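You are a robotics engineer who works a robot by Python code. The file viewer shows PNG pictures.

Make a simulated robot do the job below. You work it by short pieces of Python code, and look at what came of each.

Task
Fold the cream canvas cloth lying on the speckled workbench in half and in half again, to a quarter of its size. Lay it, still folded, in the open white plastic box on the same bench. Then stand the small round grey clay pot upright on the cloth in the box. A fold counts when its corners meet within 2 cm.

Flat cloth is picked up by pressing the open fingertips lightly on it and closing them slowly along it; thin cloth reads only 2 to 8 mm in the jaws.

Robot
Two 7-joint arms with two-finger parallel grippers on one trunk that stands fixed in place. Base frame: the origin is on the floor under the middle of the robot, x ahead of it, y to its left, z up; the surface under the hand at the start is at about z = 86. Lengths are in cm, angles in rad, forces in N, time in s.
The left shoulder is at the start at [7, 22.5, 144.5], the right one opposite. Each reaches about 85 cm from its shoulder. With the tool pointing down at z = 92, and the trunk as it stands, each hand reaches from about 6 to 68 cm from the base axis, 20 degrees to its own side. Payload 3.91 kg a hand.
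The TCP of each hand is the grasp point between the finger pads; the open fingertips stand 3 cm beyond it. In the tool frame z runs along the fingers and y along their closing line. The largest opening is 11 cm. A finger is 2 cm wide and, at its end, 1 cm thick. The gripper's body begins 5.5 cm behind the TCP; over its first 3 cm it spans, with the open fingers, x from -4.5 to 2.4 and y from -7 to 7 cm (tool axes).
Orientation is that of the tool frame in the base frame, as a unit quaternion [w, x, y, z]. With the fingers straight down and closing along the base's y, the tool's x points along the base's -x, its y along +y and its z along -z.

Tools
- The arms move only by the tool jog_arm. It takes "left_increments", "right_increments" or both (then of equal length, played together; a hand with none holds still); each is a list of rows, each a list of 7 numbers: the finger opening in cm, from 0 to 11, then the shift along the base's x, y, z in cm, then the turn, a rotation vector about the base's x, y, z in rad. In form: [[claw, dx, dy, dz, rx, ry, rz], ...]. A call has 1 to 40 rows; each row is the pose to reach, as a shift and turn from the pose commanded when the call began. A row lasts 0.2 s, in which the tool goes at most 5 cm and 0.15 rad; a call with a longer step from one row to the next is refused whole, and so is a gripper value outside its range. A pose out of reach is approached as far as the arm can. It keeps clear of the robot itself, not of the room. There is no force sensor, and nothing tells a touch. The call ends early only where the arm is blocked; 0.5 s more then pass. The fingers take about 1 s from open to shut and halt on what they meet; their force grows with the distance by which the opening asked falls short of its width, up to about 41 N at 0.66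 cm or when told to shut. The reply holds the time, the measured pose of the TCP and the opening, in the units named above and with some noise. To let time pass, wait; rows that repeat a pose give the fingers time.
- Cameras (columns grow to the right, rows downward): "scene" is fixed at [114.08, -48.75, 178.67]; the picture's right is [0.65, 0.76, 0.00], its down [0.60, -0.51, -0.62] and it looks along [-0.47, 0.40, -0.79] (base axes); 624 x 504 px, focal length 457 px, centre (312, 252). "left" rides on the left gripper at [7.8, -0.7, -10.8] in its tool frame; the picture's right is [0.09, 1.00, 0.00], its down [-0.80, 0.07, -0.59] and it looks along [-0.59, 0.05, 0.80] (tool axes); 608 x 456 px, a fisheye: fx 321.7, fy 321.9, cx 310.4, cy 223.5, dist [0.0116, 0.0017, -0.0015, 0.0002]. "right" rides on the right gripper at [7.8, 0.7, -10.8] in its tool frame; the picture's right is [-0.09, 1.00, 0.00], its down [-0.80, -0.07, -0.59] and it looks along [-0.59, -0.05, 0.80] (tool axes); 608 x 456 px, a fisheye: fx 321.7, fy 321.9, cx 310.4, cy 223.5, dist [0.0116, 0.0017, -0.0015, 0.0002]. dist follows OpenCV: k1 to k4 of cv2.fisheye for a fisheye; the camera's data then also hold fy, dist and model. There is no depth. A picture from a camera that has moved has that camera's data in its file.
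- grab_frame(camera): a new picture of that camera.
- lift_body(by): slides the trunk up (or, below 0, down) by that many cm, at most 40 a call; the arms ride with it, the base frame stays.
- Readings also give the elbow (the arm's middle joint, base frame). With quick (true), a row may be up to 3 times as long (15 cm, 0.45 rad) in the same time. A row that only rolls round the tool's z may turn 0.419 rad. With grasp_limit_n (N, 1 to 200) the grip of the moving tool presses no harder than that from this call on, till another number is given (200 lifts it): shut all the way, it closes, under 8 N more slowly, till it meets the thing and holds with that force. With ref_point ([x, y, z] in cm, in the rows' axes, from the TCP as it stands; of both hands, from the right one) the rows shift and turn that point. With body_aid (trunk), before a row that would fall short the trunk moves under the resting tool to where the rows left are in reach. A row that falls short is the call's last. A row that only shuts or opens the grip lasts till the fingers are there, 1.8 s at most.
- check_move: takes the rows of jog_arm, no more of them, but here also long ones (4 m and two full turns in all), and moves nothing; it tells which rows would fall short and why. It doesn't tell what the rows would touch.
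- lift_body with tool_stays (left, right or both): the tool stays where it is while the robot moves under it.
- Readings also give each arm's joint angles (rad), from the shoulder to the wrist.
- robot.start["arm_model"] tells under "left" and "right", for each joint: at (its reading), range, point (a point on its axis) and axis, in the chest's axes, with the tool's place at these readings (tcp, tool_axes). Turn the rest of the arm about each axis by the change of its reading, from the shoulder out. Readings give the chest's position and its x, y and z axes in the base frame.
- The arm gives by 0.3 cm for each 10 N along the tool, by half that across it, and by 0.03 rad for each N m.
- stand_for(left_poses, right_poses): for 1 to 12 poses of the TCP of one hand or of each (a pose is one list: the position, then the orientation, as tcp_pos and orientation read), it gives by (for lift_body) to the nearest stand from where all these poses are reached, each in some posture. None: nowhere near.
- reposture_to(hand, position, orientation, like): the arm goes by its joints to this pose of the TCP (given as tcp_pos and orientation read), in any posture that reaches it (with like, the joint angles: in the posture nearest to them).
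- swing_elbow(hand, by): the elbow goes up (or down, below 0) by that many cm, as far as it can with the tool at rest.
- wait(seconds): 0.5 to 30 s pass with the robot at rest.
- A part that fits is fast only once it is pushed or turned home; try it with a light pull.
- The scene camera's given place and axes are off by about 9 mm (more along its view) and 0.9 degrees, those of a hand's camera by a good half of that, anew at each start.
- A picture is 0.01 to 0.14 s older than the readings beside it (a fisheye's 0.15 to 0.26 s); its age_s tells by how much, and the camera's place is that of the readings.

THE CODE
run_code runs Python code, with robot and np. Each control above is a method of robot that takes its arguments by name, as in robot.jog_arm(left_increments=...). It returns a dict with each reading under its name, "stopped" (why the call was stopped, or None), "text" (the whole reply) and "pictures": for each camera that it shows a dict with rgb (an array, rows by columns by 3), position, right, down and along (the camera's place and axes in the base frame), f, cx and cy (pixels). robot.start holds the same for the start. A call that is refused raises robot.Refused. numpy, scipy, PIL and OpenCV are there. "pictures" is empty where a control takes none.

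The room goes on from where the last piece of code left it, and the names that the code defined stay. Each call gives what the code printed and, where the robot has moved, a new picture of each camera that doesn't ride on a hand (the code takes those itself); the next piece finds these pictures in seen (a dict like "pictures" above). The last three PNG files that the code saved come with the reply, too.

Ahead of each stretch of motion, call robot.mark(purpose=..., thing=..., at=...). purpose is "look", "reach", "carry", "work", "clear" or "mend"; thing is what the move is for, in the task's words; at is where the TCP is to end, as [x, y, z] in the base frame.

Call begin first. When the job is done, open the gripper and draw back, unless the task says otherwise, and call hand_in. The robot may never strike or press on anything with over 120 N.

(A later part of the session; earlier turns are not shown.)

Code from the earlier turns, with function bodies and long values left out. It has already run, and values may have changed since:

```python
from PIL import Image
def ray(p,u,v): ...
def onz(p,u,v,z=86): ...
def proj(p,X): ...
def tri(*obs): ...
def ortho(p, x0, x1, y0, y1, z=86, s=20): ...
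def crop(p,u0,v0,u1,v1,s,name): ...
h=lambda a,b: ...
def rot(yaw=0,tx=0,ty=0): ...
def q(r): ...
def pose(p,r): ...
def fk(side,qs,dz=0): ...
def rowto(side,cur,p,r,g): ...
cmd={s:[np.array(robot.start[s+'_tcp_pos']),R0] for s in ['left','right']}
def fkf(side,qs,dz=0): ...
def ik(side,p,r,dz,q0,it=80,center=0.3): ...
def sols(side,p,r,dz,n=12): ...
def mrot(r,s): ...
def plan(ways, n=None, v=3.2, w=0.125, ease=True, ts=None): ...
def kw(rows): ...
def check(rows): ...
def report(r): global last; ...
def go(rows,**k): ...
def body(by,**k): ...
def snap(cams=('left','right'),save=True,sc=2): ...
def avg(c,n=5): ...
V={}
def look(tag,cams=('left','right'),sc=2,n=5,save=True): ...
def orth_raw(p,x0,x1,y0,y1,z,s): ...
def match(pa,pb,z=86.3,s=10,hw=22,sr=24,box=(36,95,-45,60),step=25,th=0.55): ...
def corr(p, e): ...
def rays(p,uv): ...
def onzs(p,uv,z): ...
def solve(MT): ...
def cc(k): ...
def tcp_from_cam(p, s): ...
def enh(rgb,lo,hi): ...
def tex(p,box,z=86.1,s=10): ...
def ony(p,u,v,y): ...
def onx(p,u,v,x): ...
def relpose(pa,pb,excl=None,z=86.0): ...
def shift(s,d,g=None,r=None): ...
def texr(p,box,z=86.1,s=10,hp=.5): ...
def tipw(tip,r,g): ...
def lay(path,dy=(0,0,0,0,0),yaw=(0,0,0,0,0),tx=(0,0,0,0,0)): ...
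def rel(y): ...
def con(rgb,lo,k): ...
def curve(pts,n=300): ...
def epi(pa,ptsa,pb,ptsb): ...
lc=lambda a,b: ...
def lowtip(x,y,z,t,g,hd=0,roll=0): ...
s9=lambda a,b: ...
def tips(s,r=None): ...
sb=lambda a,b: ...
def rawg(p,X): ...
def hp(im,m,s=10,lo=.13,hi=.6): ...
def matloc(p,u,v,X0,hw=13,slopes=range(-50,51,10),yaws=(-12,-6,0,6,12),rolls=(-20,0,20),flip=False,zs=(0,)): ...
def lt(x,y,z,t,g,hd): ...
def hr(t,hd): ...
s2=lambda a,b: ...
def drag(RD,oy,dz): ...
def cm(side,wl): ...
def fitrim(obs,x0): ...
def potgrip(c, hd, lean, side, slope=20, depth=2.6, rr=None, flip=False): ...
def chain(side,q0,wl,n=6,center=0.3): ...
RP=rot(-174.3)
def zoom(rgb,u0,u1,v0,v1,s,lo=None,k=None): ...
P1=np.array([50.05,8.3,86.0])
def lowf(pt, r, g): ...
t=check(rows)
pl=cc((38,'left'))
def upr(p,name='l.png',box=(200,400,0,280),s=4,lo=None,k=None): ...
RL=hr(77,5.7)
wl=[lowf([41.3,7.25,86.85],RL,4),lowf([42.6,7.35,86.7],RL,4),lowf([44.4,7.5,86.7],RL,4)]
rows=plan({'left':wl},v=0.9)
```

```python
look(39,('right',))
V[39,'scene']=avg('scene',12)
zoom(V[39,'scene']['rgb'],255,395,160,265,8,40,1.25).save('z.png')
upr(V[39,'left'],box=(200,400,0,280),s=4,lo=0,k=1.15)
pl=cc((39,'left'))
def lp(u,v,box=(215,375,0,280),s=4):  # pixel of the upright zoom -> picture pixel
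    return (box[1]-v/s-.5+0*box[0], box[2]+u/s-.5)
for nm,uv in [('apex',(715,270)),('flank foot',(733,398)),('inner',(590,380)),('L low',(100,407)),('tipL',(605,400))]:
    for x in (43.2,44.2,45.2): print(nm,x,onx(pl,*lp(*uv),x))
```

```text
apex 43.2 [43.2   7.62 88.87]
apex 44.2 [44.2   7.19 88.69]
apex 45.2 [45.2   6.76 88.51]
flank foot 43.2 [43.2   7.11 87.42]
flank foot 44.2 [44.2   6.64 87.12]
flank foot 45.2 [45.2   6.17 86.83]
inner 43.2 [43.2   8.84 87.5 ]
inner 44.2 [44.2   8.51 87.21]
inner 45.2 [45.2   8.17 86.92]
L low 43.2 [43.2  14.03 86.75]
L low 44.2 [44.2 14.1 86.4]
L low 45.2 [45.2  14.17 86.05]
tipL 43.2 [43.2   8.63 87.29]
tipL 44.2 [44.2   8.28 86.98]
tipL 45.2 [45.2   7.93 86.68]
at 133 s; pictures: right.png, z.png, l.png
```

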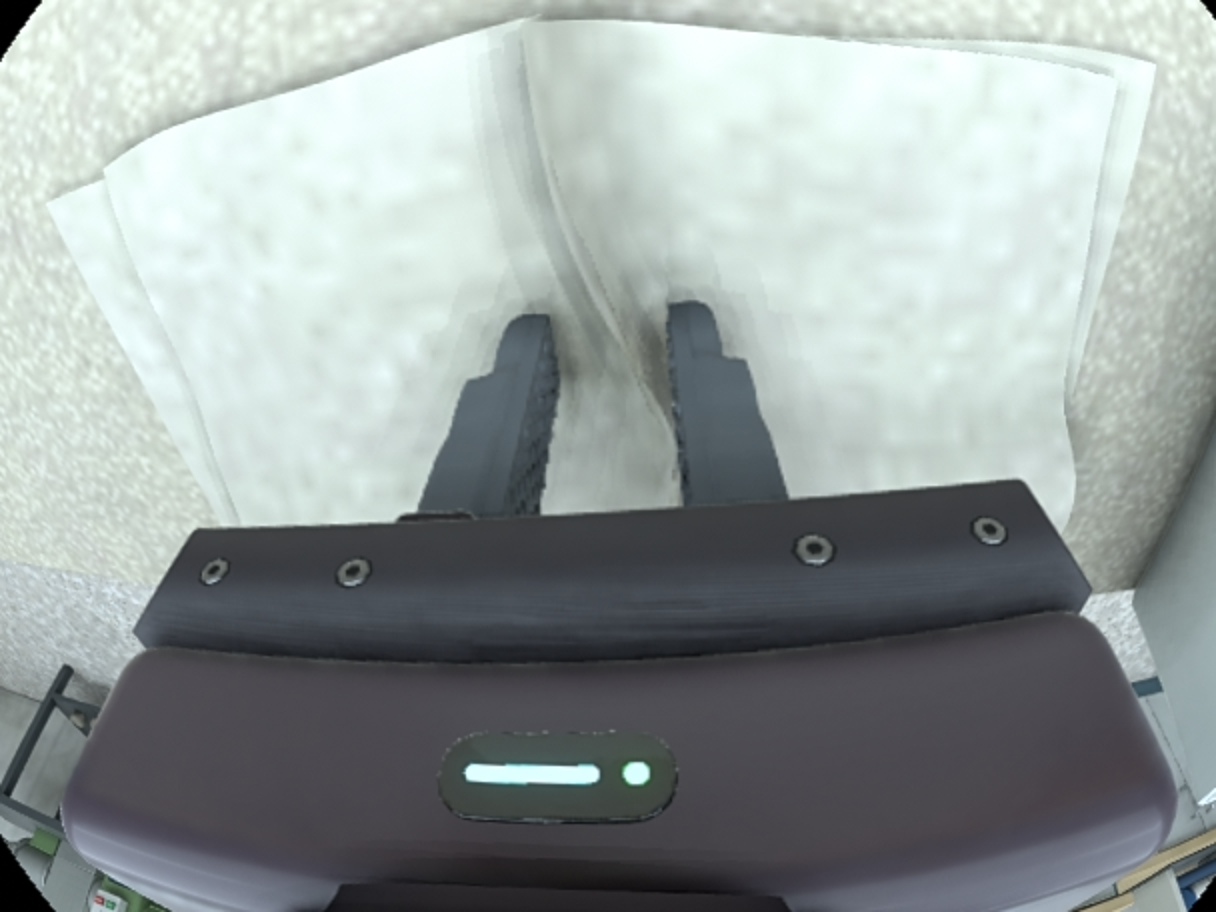

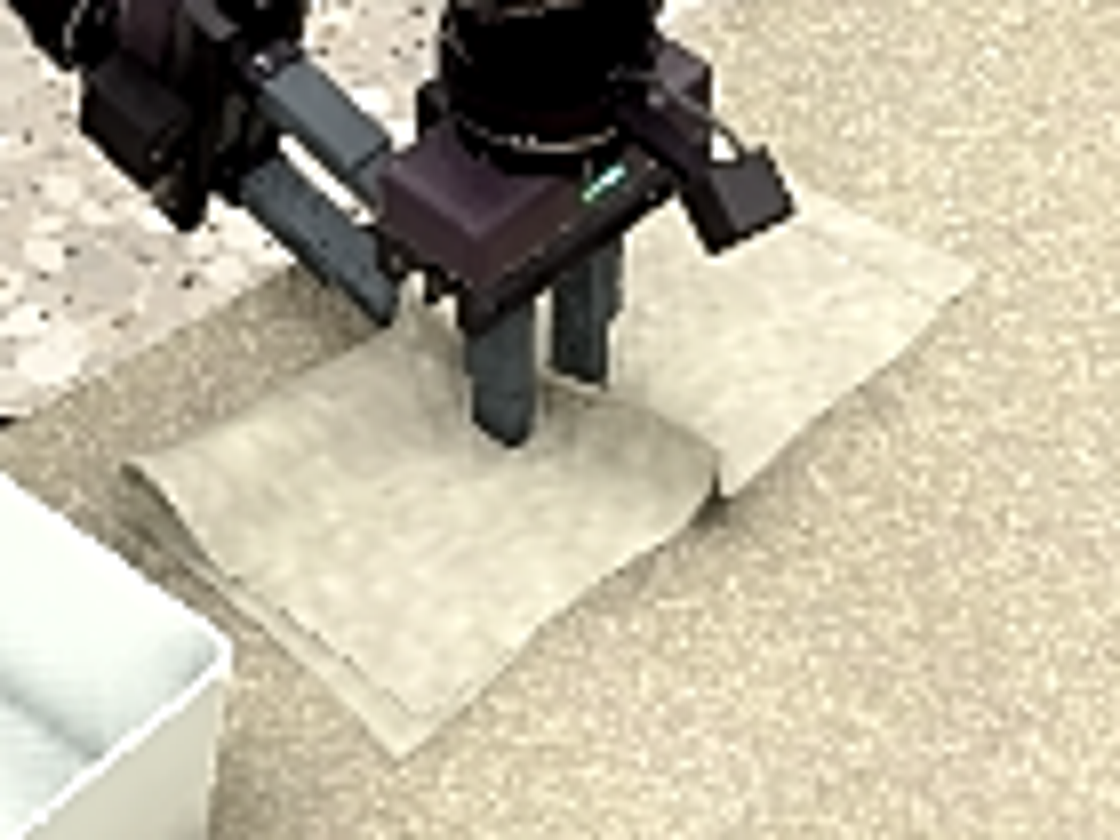

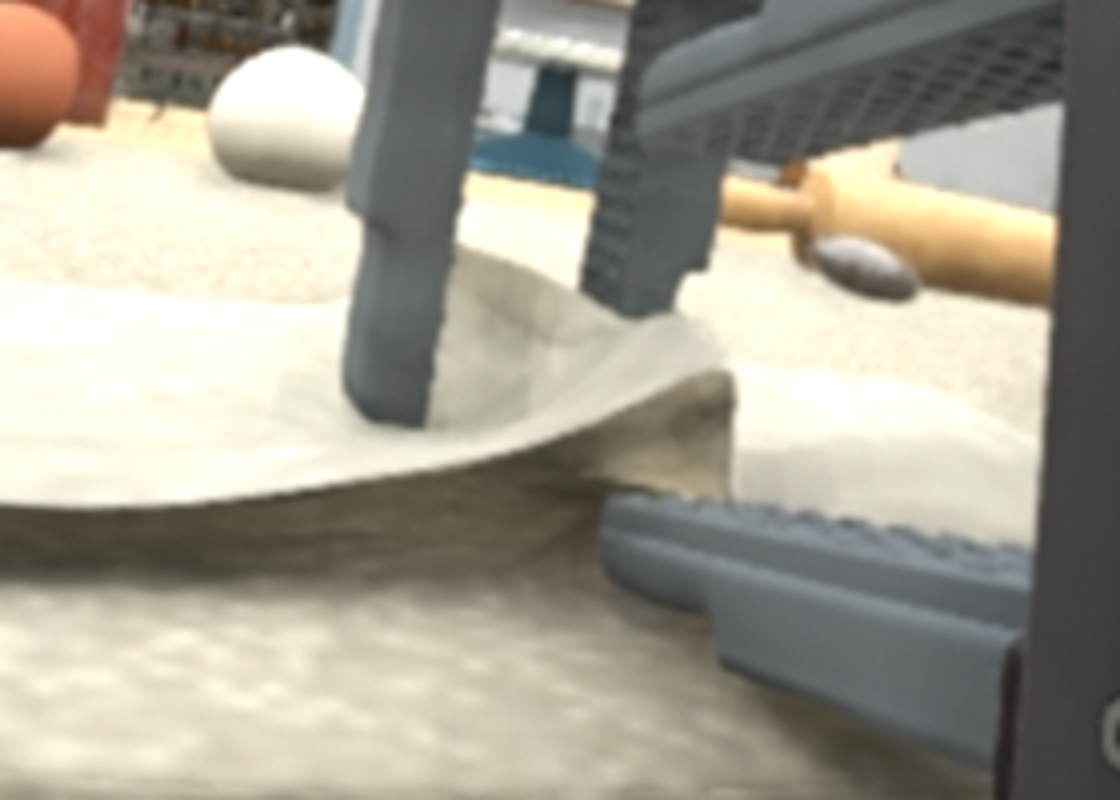

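```python
wl=[lowf([44.2,8.0,86.7],RL,4),lowf([44.3,8.35,86.7],RL,4),lowf([45.0,8.45,86.7],RL,4),lowf([45.8,8.45,86.7],RL,4)]
rr=[rowto('left',cmd['left'],*w_) for w_ in wl]
r=go({'left':np.array(rr,float)}); print(tips('left'))
look(40,('left',),save=False); upr(V[40,'left'],box=(200,400,0,280),s=4,lo=0,k=1.1)
V[40,'scene']=avg('scene',12)
zoom(V[40,'scene']['rgb'],255,395,160,265,8,40,1.25).save('z.png')
```

```text
t 133.9 stopped None chest [0.28, 0.1, 133.96]
left pos [43.14, 8.29, 89.74] err [-0.2   0.09  0.42] roterr(deg) [0.09 0.12 0.17] open 4.03 q [-0.122, 0.286, -1.066, 1.59, 1.136, -0.136, -1.29] el [4.34, 29.33, 104.83]
right pos [50.05, 8.36, 89.18] err [0.   0.06 0.18] roterr(deg) [ 0.01 -0.23 -0.08] open 2.67 q [1.395, -0.258, -2.086, 0.833, -1.1, 0.171, -0.49] el [34.97, -13.23, 127.89]
[array([45.59,  8.55, 87.1 ]), array([46.5 ,  8.63, 91.02])]
at 134 s; pictures: scene, l.png, z.png
```

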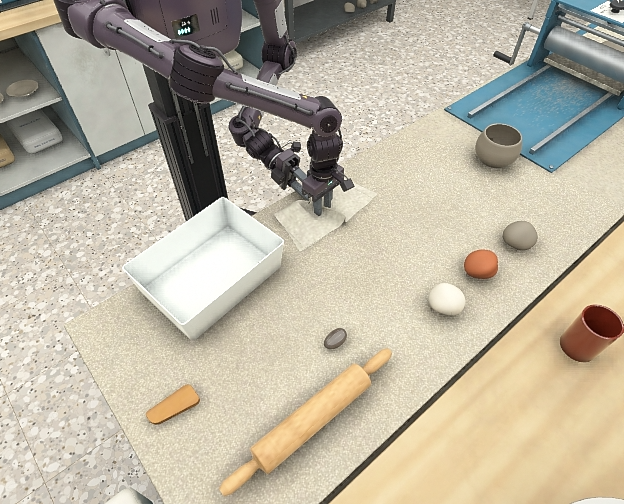

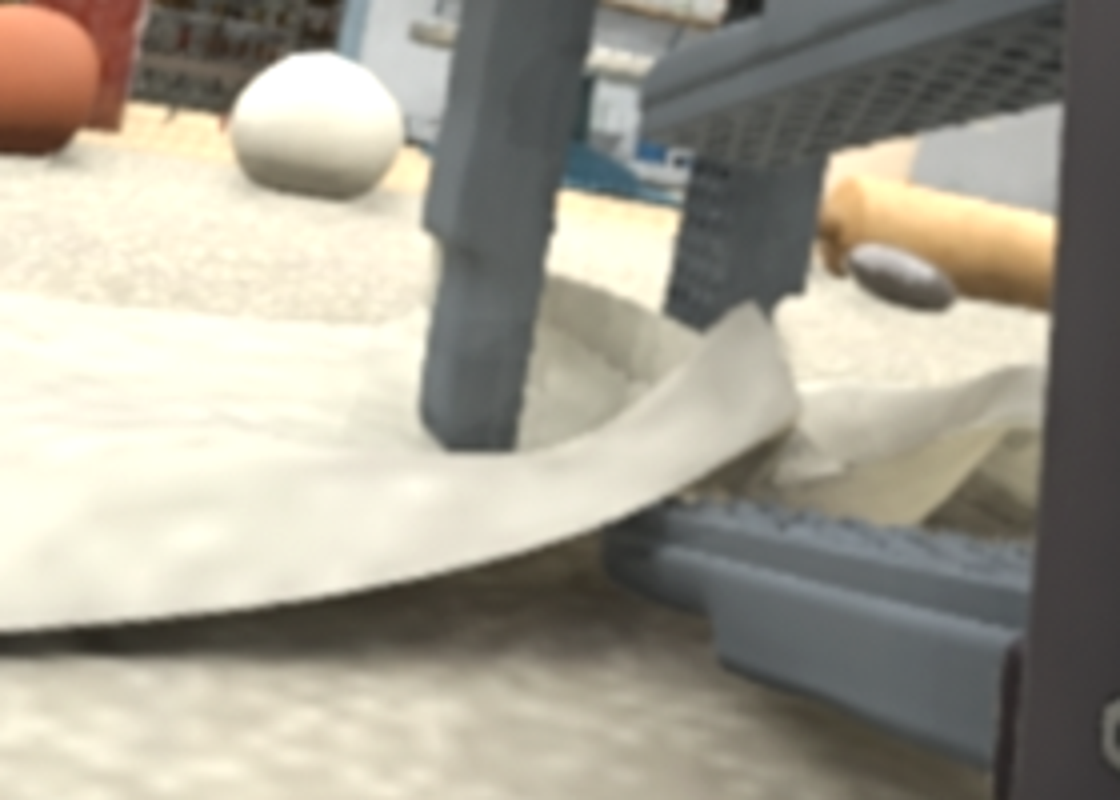

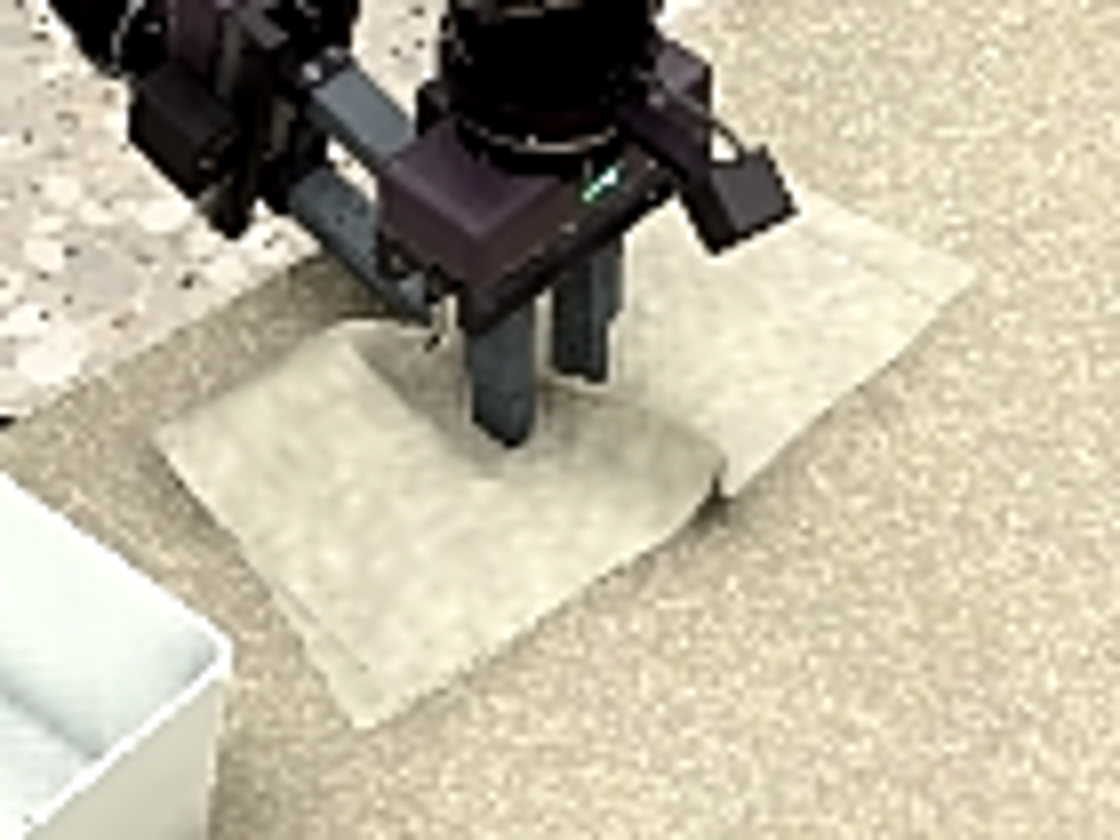

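```python
robot.mark(purpose='mend',thing='cream canvas cloth',at=[39.2,7.0,89.4])
wl=[lowf([45.0,8.45,86.7],RL,4),lowf([44.3,8.2,86.7],RL,4),lowf([44.2,7.5,86.7],RL,4),lowf([43.4,7.3,86.7],RL,4),lowf([42.4,7.2,86.7],RL,4),lowf([41.6,7.2,86.75],RL,4)]
rr=[rowto('left',cmd['left'],*w_) for w_ in wl]
r=go({'left':np.array(rr,float)}); print(tips('left'))
look(41,('left','right'),save=False); upr(V[41,'left'],box=(200,400,0,280),s=4,lo=0,k=1.1)
V[41,'scene']=avg('scene',12)
zoom(V[41,'scene']['rgb'],255,395,160,265,8,40,1.25).save('z.png')
Image.fromarray(ortho(cc((41,'right')),35,65,-12,30,z=86.4,s=26)).save('o.png')
```

```text
t 136.0 stopped None chest [0.41, 0.12, 134.01]
left pos [38.91, 6.99, 89.71] err [-0.23  0.04  0.34] roterr(deg) [-0.07  0.04  0.25] open 4.07 q [-0.197, 0.276, -1.115, 1.625, 1.208, -0.075, -1.328] el [2.07, 28.57, 105.03]
right pos [50.05, 8.36, 89.18] err [0.   0.06 0.18] roterr(deg) [ 0.01 -0.23 -0.08] open 2.67 q [1.395, -0.258, -2.086, 0.834, -1.1, 0.171, -0.49] el [34.85, -13.04, 128.35]
[array([41.36,  7.24, 87.05]), array([42.27,  7.34, 91.01])]
at 136 s; pictures: scene, l.png, z.png, o.png
```

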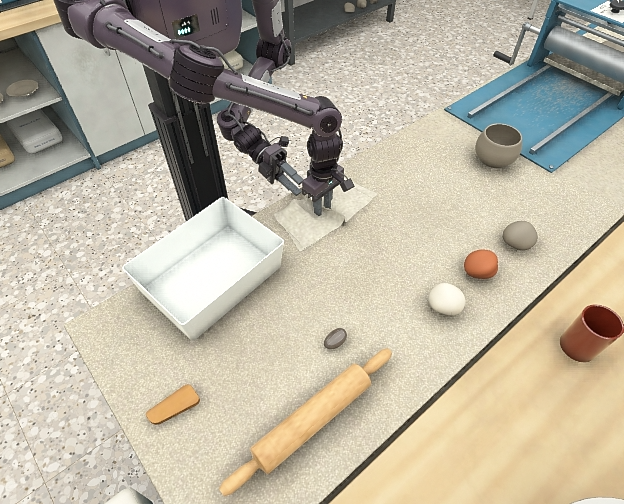

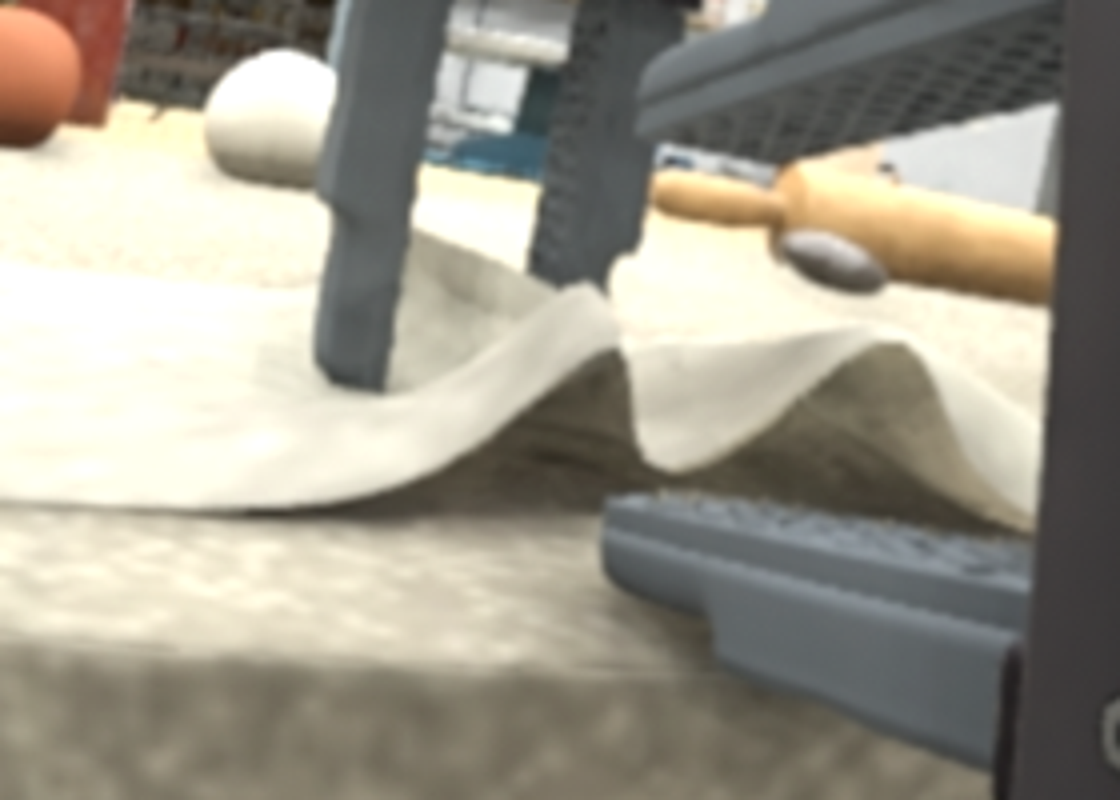

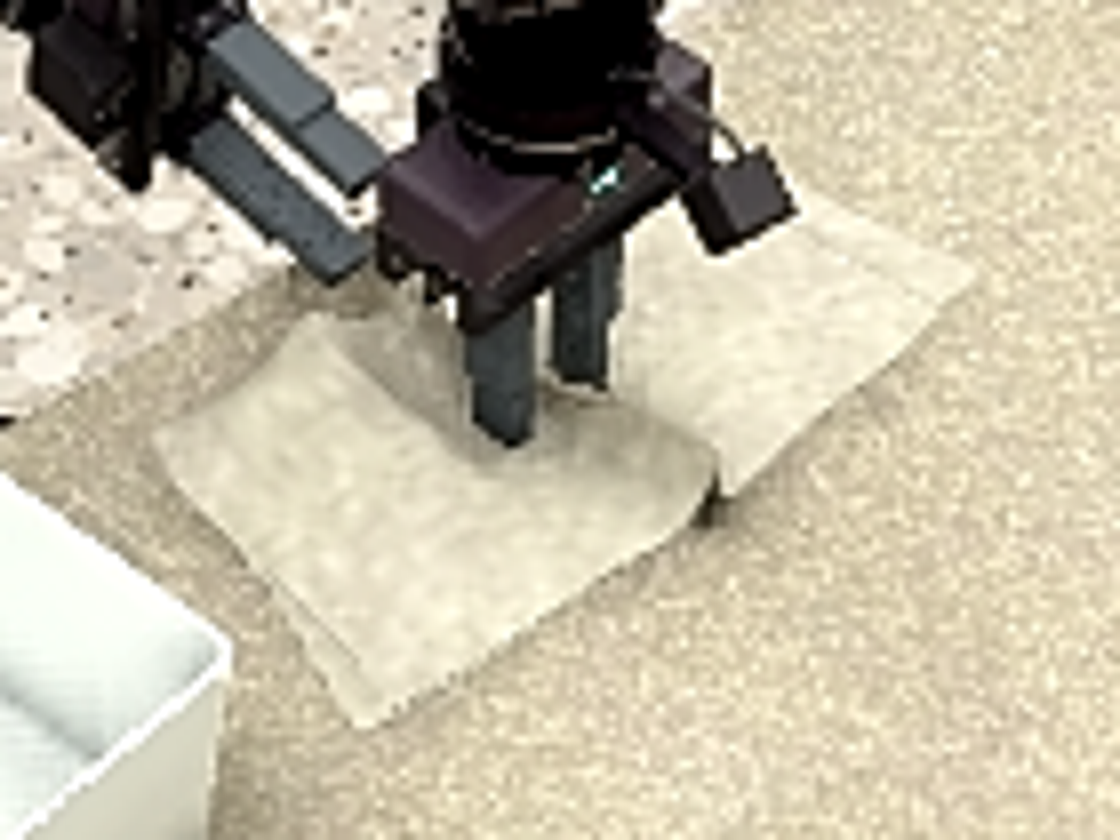

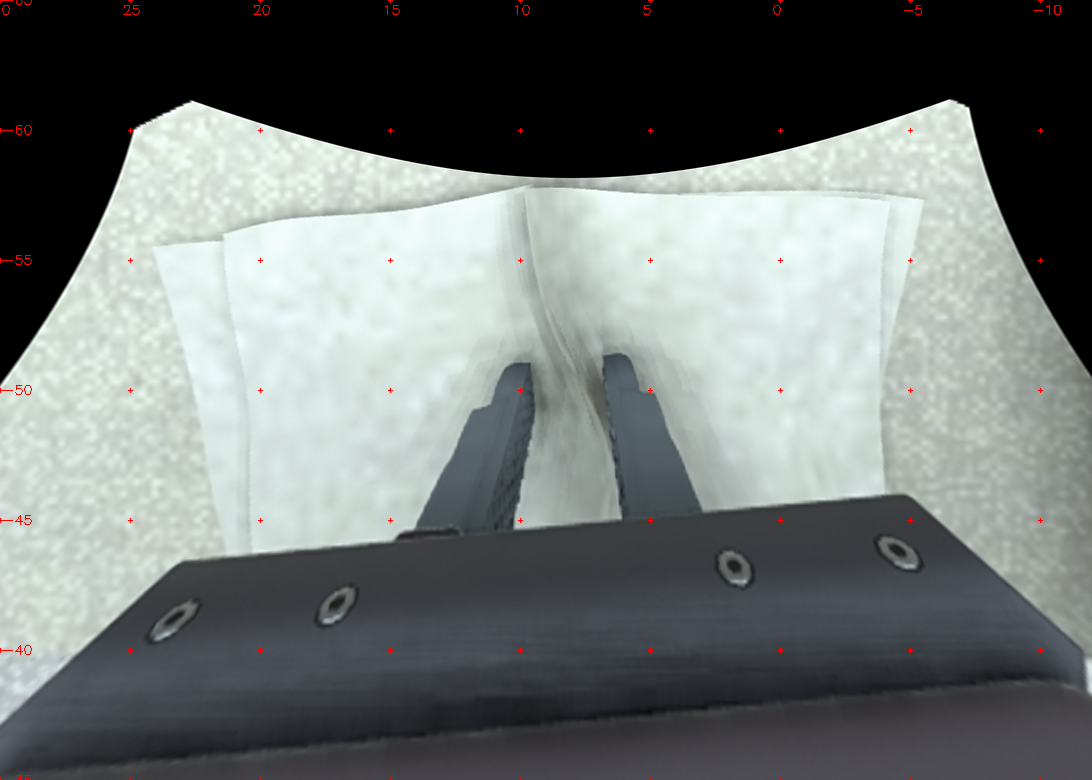

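```python
robot.mark(purpose='work',thing='cream canvas cloth',at=[50.05,8.3,93])
rr=[rowto('right',cmd['right'],*tipw(P1,RP,g)) for g in (2.1,1.5,0.9,0.3,0,0)]
r=go({'right':np.array(rr,float)})
RL=hr(80,5.7)
rows=plan({'right':[tipw([50.05,8.3,90],RP,0)],'left':[lowf([41.2,7.1,86.8],RL,6.5)]},v=0.8)
r=go(rows)
def views(tag):
    look(tag,('left','right'),save=False); upr(V[tag,'left'],box=(200,420,0,290),s=4,lo=0,k=1.05)
    V[tag,'scene']=avg('scene',12)
    zoom(V[tag,'scene']['rgb'],255,395,145,265,8,40,1.25).save('z.png')
    Image.fromarray(V[tag,'right']['rgb']).resize((1216,912),Image.BICUBIC).save('right.png')
views(42)
```

```text
t 138.8 stopped None chest [0.39, 0.09, 134.01]
left pos [39.04, 6.98, 89.85] err [-0.1   0.03  0.48] roterr(deg) [0.09 0.12 0.17] open 4.07 q [-0.197, 0.276, -1.115, 1.623, 1.208, -0.073, -1.326] el [2.07, 28.57, 105.03]
right pos [50.11, 8.28, 89.24] err [ 0.06 -0.02  0.24] roterr(deg) [ 0.01 -0.23 -0.08] open 0.22 q [1.395, -0.258, -2.086, 0.834, -1.101, 0.169, -0.49] el [34.85, -13.04, 128.35]
t 141.0 stopped None chest [0.41, 0.11, 134.01]
left pos [38.69, 6.92, 90.89] err [-0.13  0.06  0.37] roterr(deg) [-0.12 -0.19  0.01] open 6.75 q [-0.202, 0.279, -1.129, 1.628, 1.232, -0.014, -1.323] el [2.1, 29.16, 105.06]
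right pos [50.03, 8.32, 93.01] err [-0.02  0.02  0.01] roterr(deg) [ 0.01 -0.11 -0.08] open 0.22 q [1.475, -0.213, -2.025, 0.944, -1.159, 0.166, -0.456] el [35.78, -14.68, 130.31]
at 141 s; pictures: scene, l.png, z.png, right.png
```

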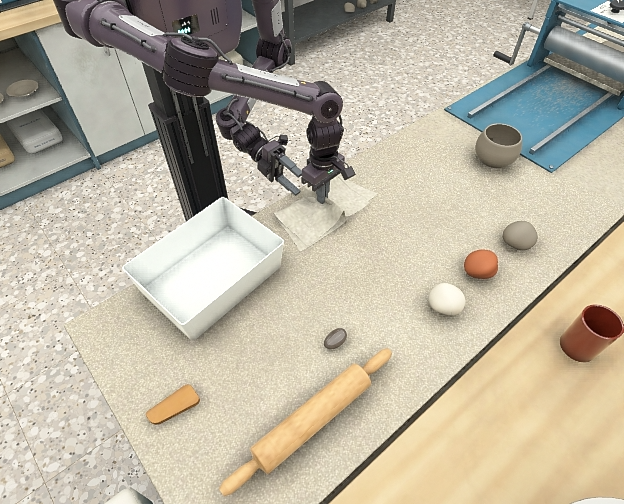

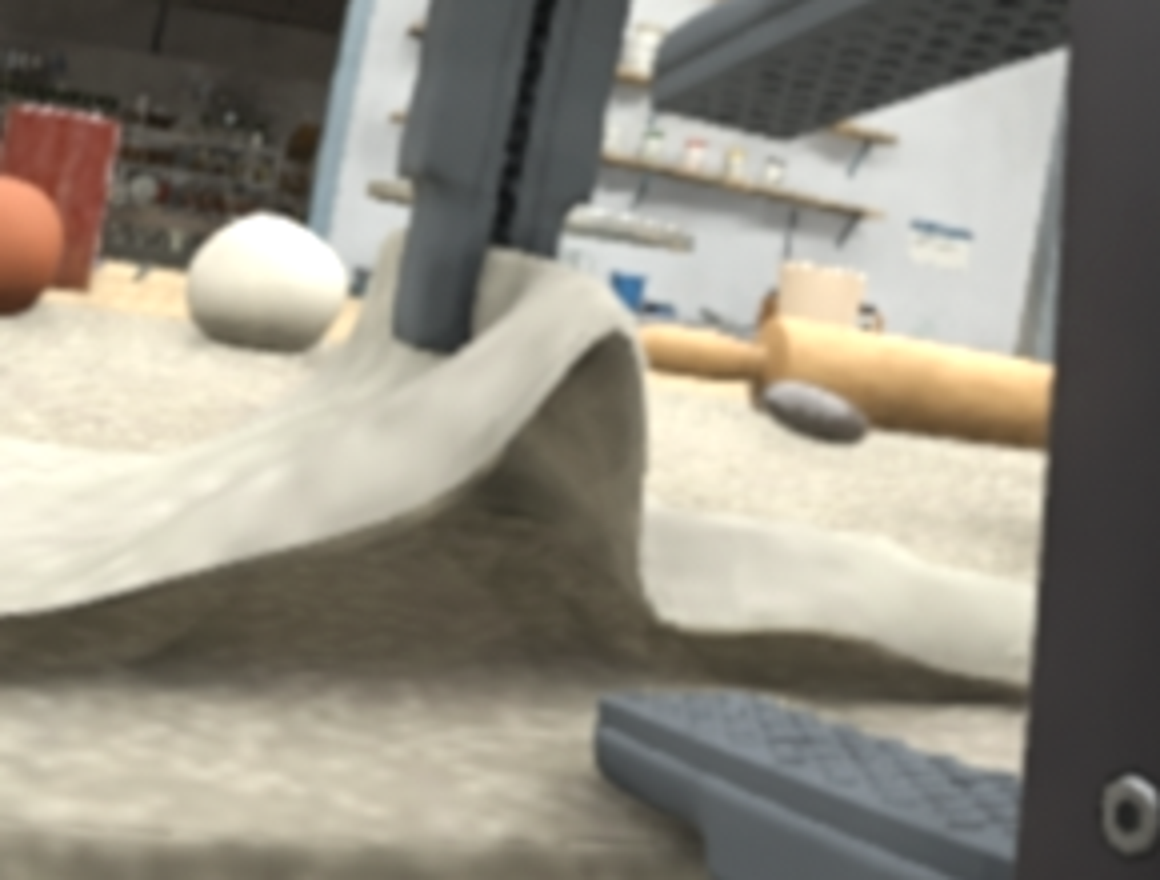

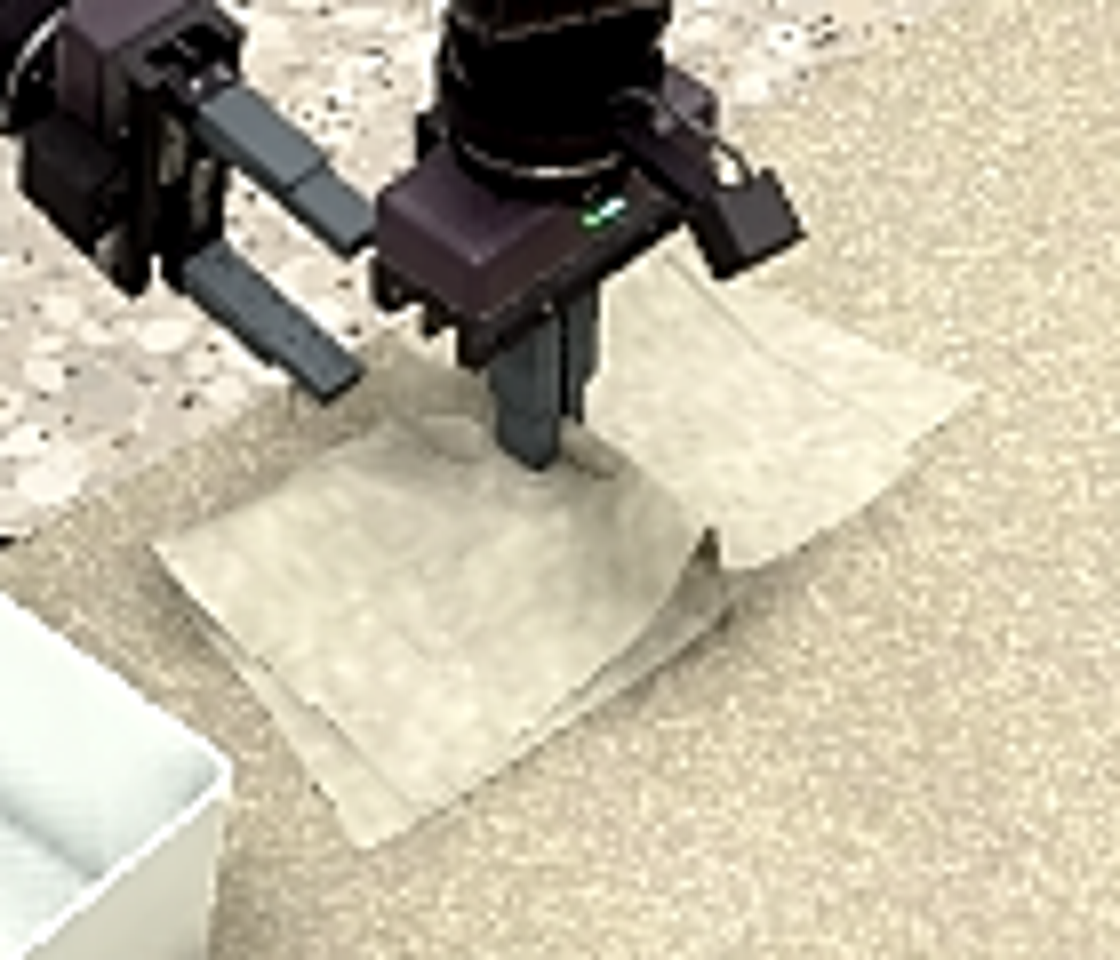

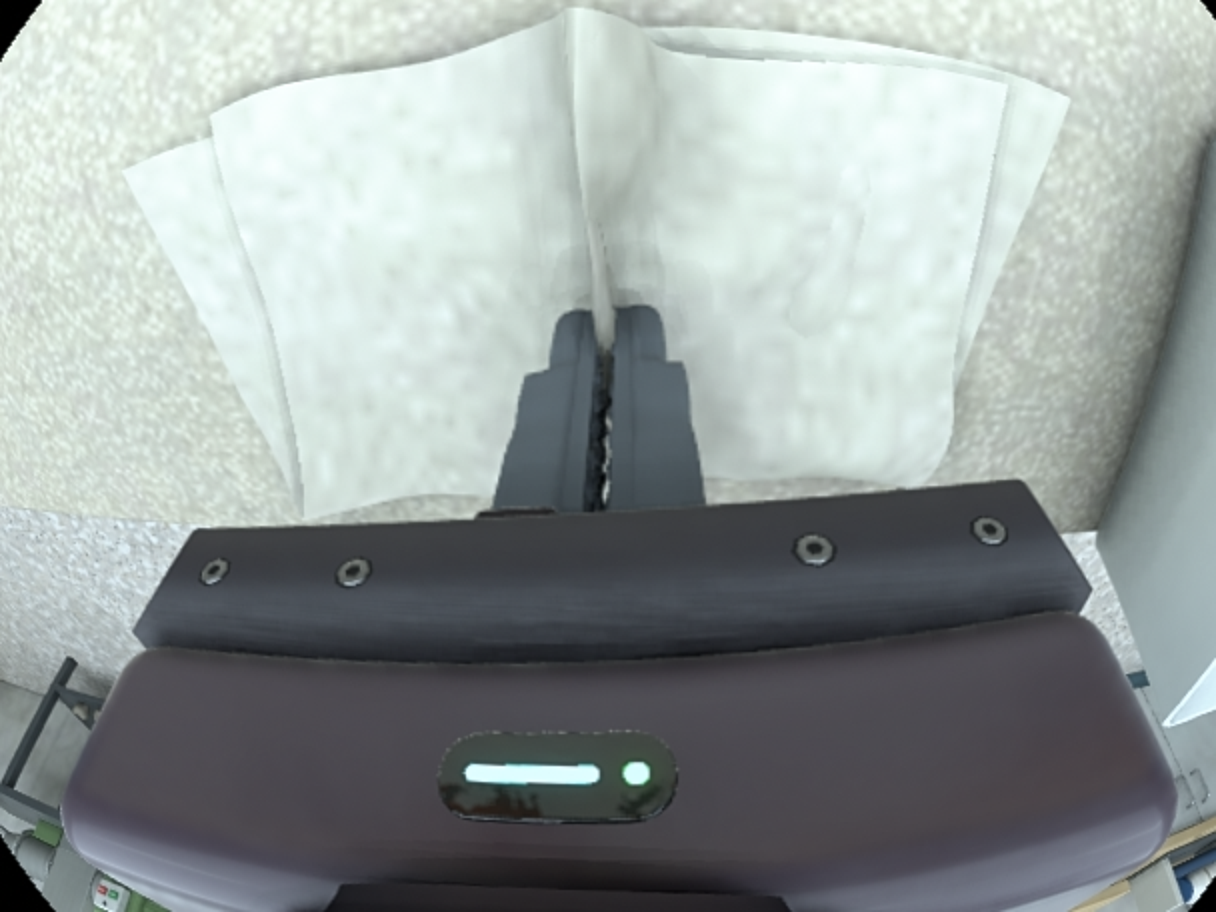

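```python
pl=cc((42,'left')); B=(200,420,0,290)
g=V[42,'left']['rgb'].astype(float)
pp=dict(V[42,'left']); pp['rgb']=np.clip((g/255)**0.6*330-40,0,255).astype(np.uint8)
upr(pp,box=(225,355,20,230),s=6)
for nm,uv in [('apex',(615,333)),('Rwall hi',(645,420)),('Rwall foot',(650,615)),('R arch',(800,632)),('L1',(490,470)),('L2',(400,520)),('L3',(200,570)),('inner line',(500,515))]:
    print(nm,*[onx(pl,*lp(*uv,box=B),x) for x in (43,44,45,46)],sep=' | ')
print('floor',[onz(pl,*lp(*uv,box=B),86) for uv in [(500,515),(560,530),(610,560),(400,520)]])
print(pl['position'])
Image.fromarray(ortho(cc((42,'right')),35,65,-12,30,z=86.4,s=26)).save('o.png')
```

```text
apex | [43.    7.88 91.04] | [44.    7.55 91.01] | [45.    7.23 90.97] | [46.    6.91 90.93]
Rwall hi | [43.    7.28 89.99] | [44.    6.92 89.88] | [45.    6.56 89.78] | [46.    6.2  89.67]
Rwall foot | [43.    6.79 87.39] | [44.    6.4  87.11] | [45.    6.01 86.84] | [46.    5.61 86.57]
R arch | [43.    4.49 87.25] | [44.    3.95 86.97] | [45.    3.41 86.69] | [46.    2.87 86.41]
L1 | [43.    9.23 89.12] | [44.    9.   88.96] | [45.    8.76 88.8 ] | [46.    8.52 88.64]
L2 | [43.   10.3  88.38] | [44.   10.13 88.17] | [45.    9.96 87.96] | [46.    9.79 87.75]
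L3 | [43.   12.73 87.52] | [44.   12.72 87.26] | [45.   12.71 87.  ] | [46.   12.69 86.73]
inner line | [43.    9.02 88.56] | [44.    8.77 88.37] | [45.    8.52 88.17] | [46.    8.27 87.97]
floor [array([56.02,  5.76, 86.  ]), array([54.93,  4.59, 86.  ]), array([52.27,  4.22, 86.  ]), array([54.41,  8.36, 86.  ])]
[27.27 12.97 91.66]
at 141 s; pictures: l.png, o.png
```

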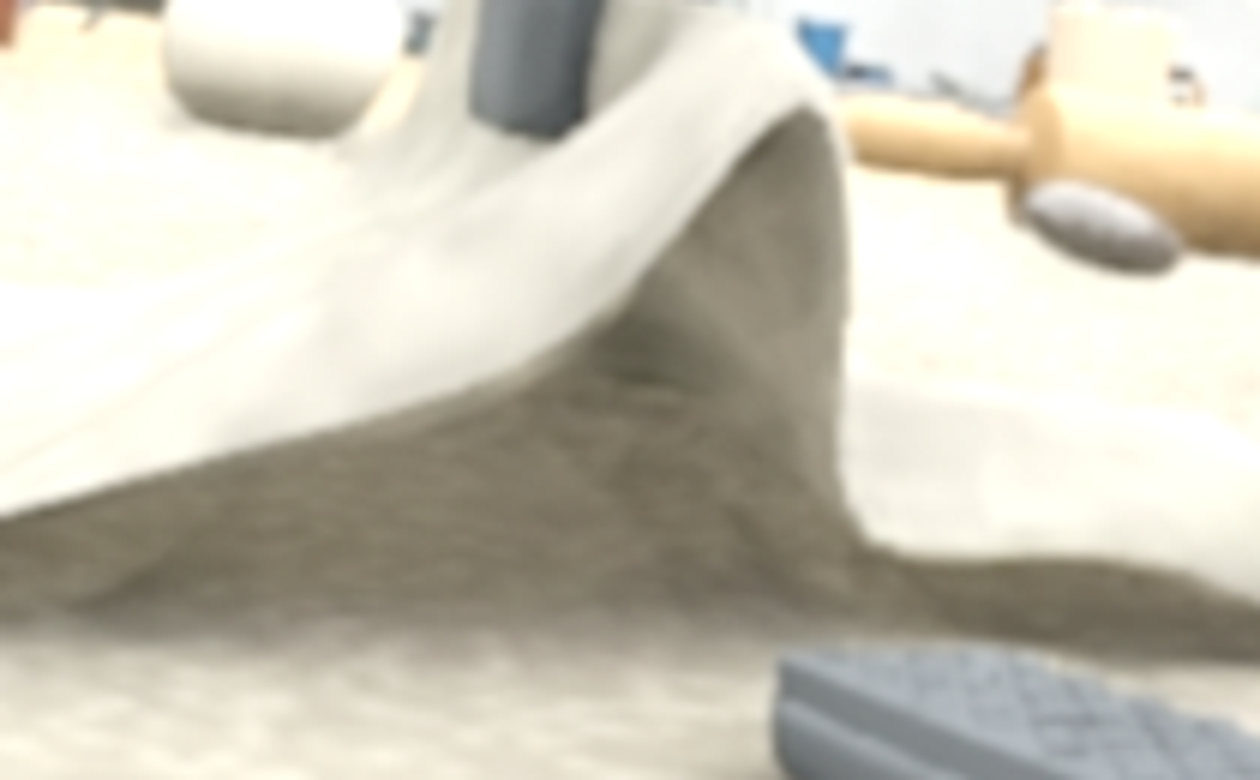

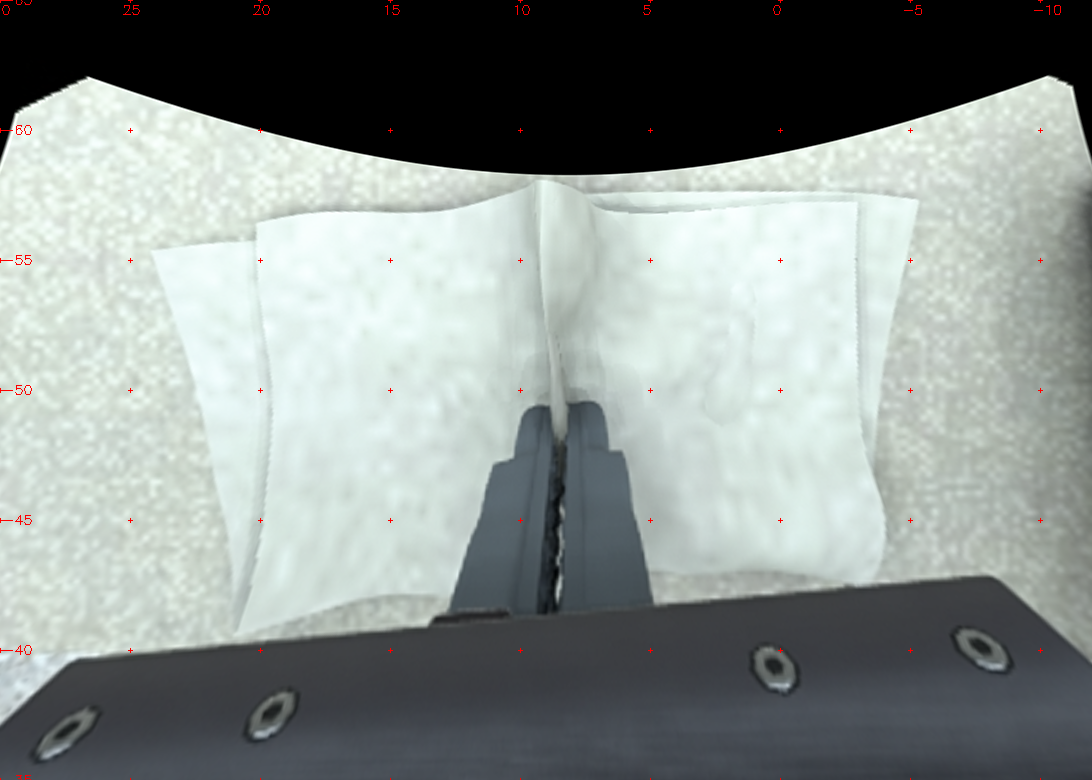

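```python
robot.mark(purpose='work',thing='cream canvas cloth',at=[50.05,8.3,97])
r=go(plan({'right':[tipw([50.05,8.3,94],RP,0)]},v=1.0))
views(43)
g=V[43,'left']['rgb'].astype(float)
pp=dict(V[43,'left']); pp['rgb']=np.clip((g/255)**0.7*310-30,0,255).astype(np.uint8)
upr(pp,box=B,s=4)
```

```text
t 142.6 stopped None chest [0.45, 0.12, 134.01]
left pos [38.66, 6.95, 90.7] err [-0.16  0.09  0.18] roterr(deg) [-0.25  0.04  0.02] open 6.47 q [-0.202, 0.279, -1.129, 1.625, 1.23, -0.016, -1.321] el [1.98, 28.84, 105.11]
right pos [50.09, 8.23, 97.01] err [ 0.04 -0.07  0.01] roterr(deg) [ 0.01 -0.11 -0.08] open 0.22 q [1.553, -0.175, -1.965, 1.031, -1.222, 0.178, -0.429] el [36.01, -15.28, 132.76]
at 143 s; pictures: scene, z.png, right.png, l.png
```

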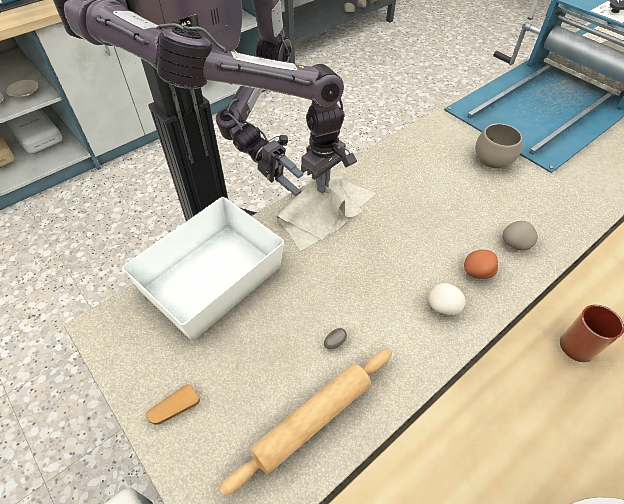

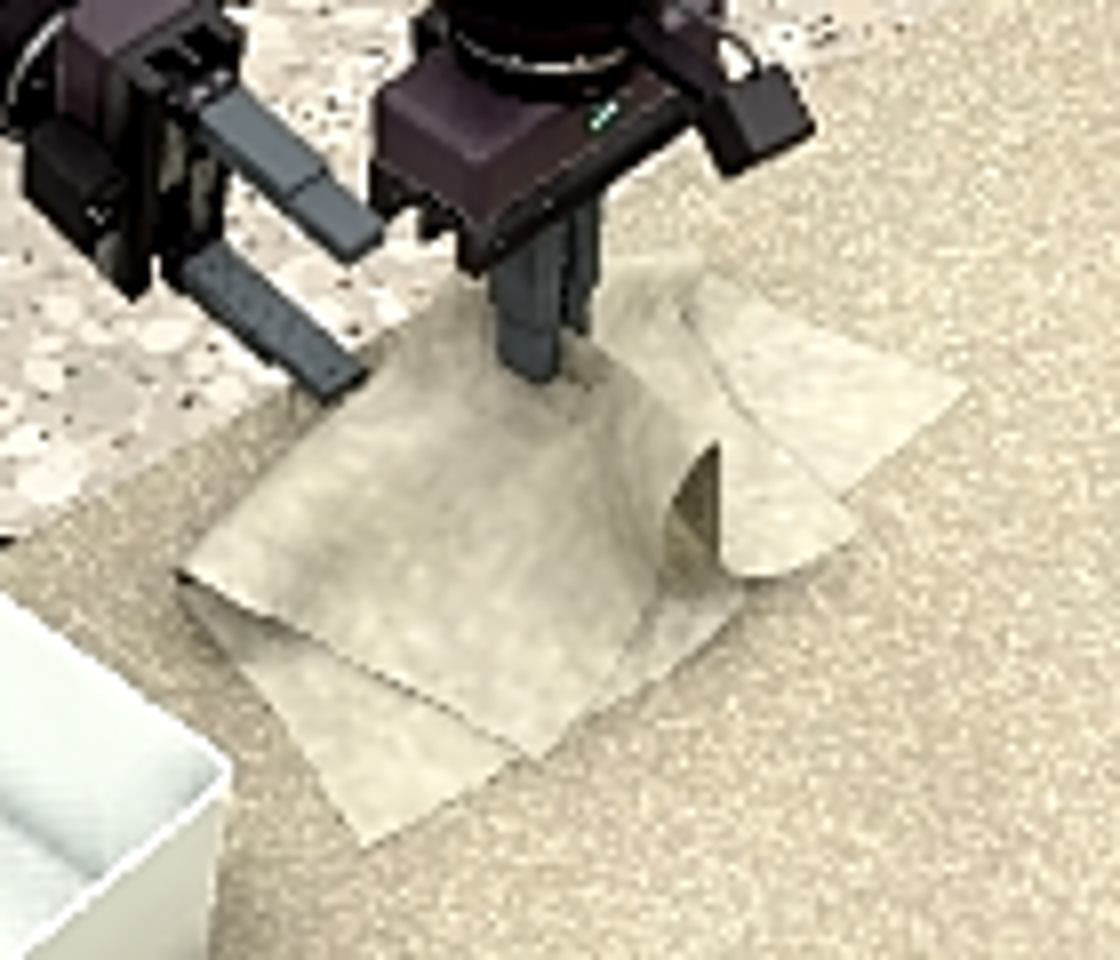

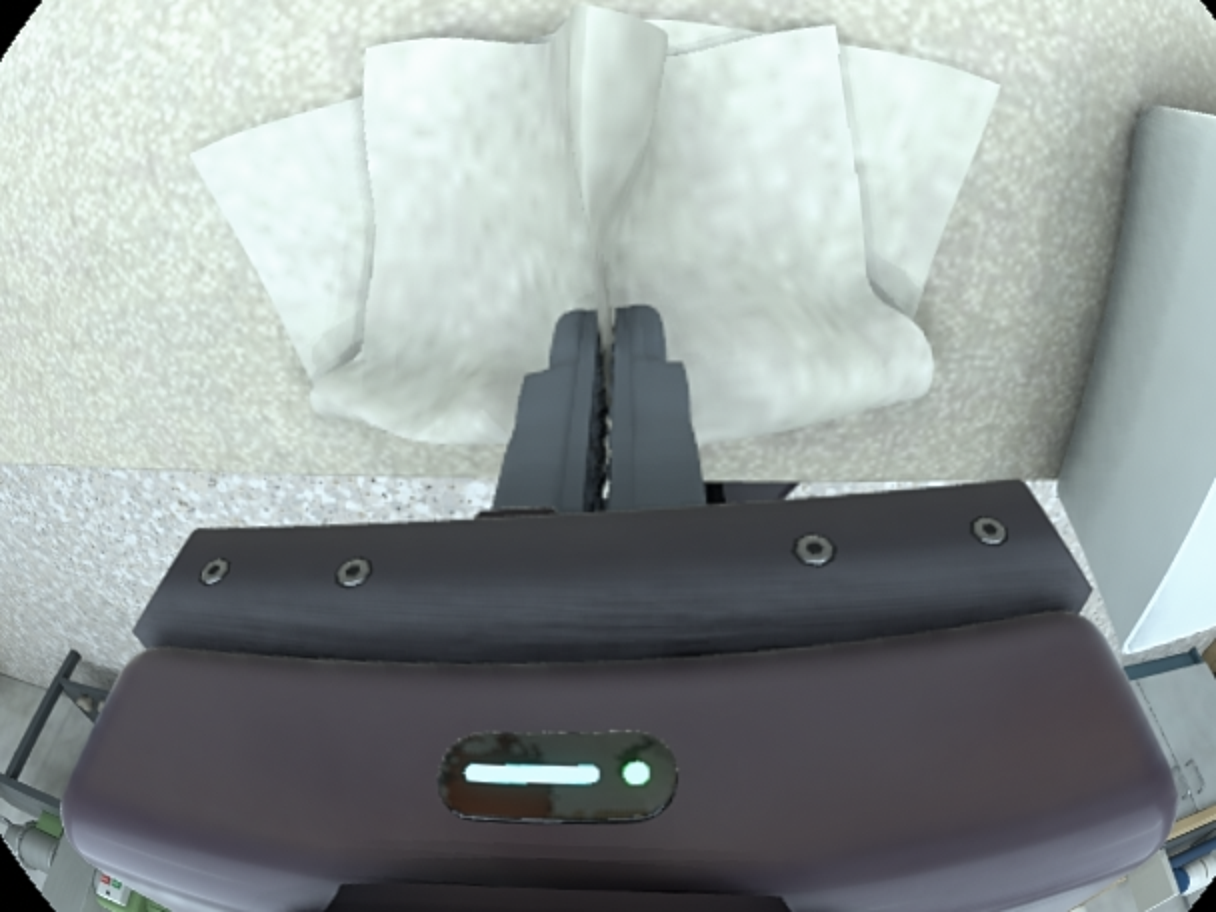

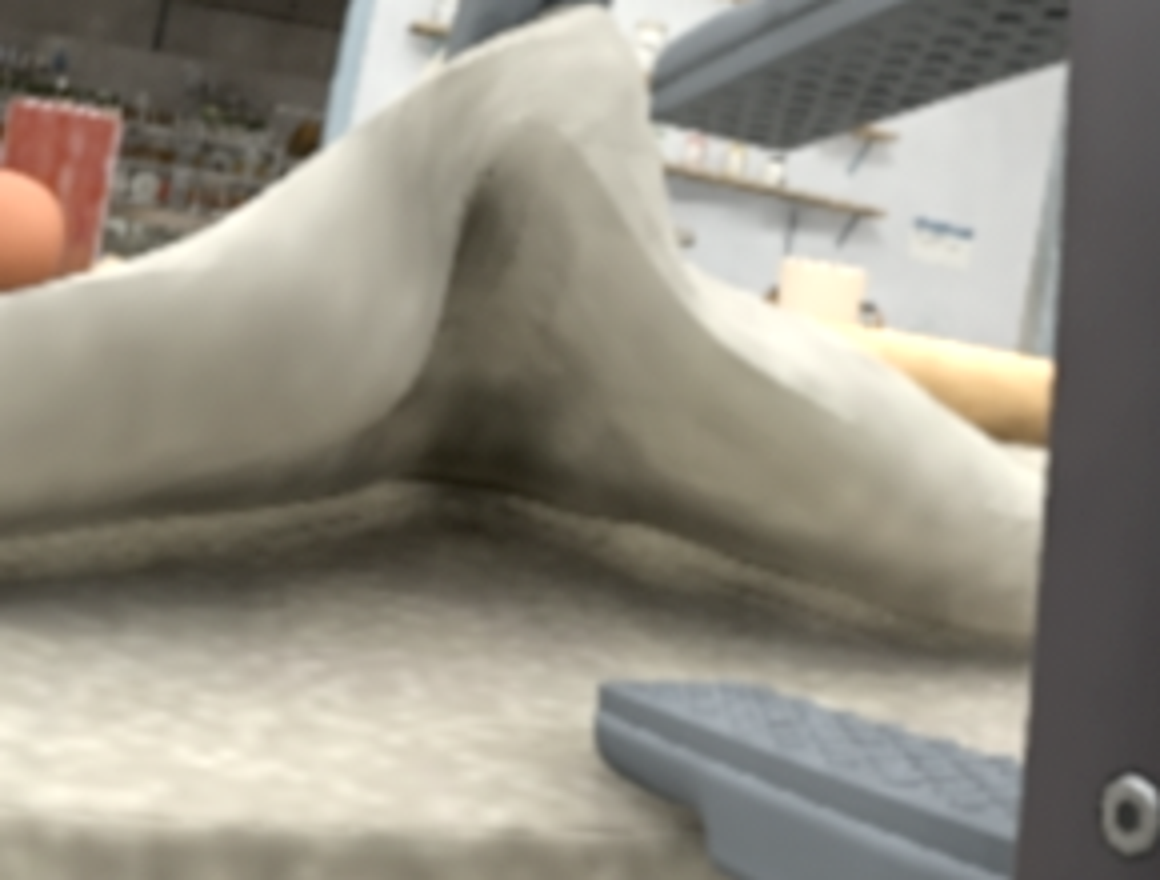

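```python
pl=cc((43,'left'))
print('floor',[onz(pl,*lp(*uv,box=B),86) for uv in [(0,545),(200,515),(400,480),(470,485),(520,497),(650,530),(800,585),(950,630),(1020,640)]])
def onfold(p,uv,y0=8.3):
    o,d=ray(p,*uv); n=np.array([-np.sin(np.radians(5.7)),np.cos(np.radians(5.7)),0]); return o+d*np.dot(np.array([50.05,y0,0])-o,n)/np.dot(d,n)
for uv in [(600,5),(530,120),(490,170),(465,230),(445,310),(420,375),(470,450),(590,170),(690,310)]:
    print(uv,onfold(pl,lp(*uv,box=B)),'| x=44',onx(pl,*lp(*uv,box=B),44),'| x=47',onx(pl,*lp(*uv,box=B),47))
Image.fromarray(ortho(cc((43,'right')),35,65,-12,30,z=86.2,s=26)).save('o.png')
Image.fromarray(V[43,'left']['rgb']).resize((1216,912),Image.BICUBIC).rotate(90,expand=True).save('left.png')
```

```text
floor [array([48.53, 15.98, 86.  ]), array([52.29, 12.6 , 86.  ]), array([58.32,  7.71, 86.  ]), array([58.64,  5.86, 86.  ]), array([57.68,  4.78, 86.  ]), array([55.04,  2.25, 86.  ]), array([50.55,  0.47, 86.  ]), array([47.48, -1.36, 86.  ]), array([46.9 , -2.67, 86.  ])]
(600, 5) [46.26  7.92 95.72] | x=44 [44.    8.51 95.23] | x=47 [47.    7.73 95.88]
(530, 120) [48.47  8.14 94.01] | x=44 [44.    9.14 93.51] | x=47 [47.    8.47 93.84]
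(490, 170) [50.19  8.31 93.18] | x=44 [44.    9.55 92.76] | x=47 [47.    8.95 92.96]
(465, 230) [51.08  8.4  92.07] | x=44 [44.    9.74 91.93] | x=47 [47.    9.17 91.99]
(445, 310) [51.52  8.45 90.53] | x=44 [44.    9.83 90.87] | x=47 [47.    9.27 90.73]
(420, 375) [52.58  8.55 89.15] | x=44 [44.   10.03 89.98] | x=47 [47.    9.51 89.69]
(470, 450) [48.72  8.17 88.37] | x=44 [44.    9.21 89.08] | x=47 [47.    8.55 88.63]
(590, 170) [45.32  7.83 93.12] | x=44 [44.    8.2  93.01] | x=47 [47.    7.36 93.26]
(690, 310) [41.37  7.43 91.41] | x=44 [44.    6.42 91.37] | x=47 [47.    5.26 91.33]
at 143 s; pictures: o.png, left.png
```

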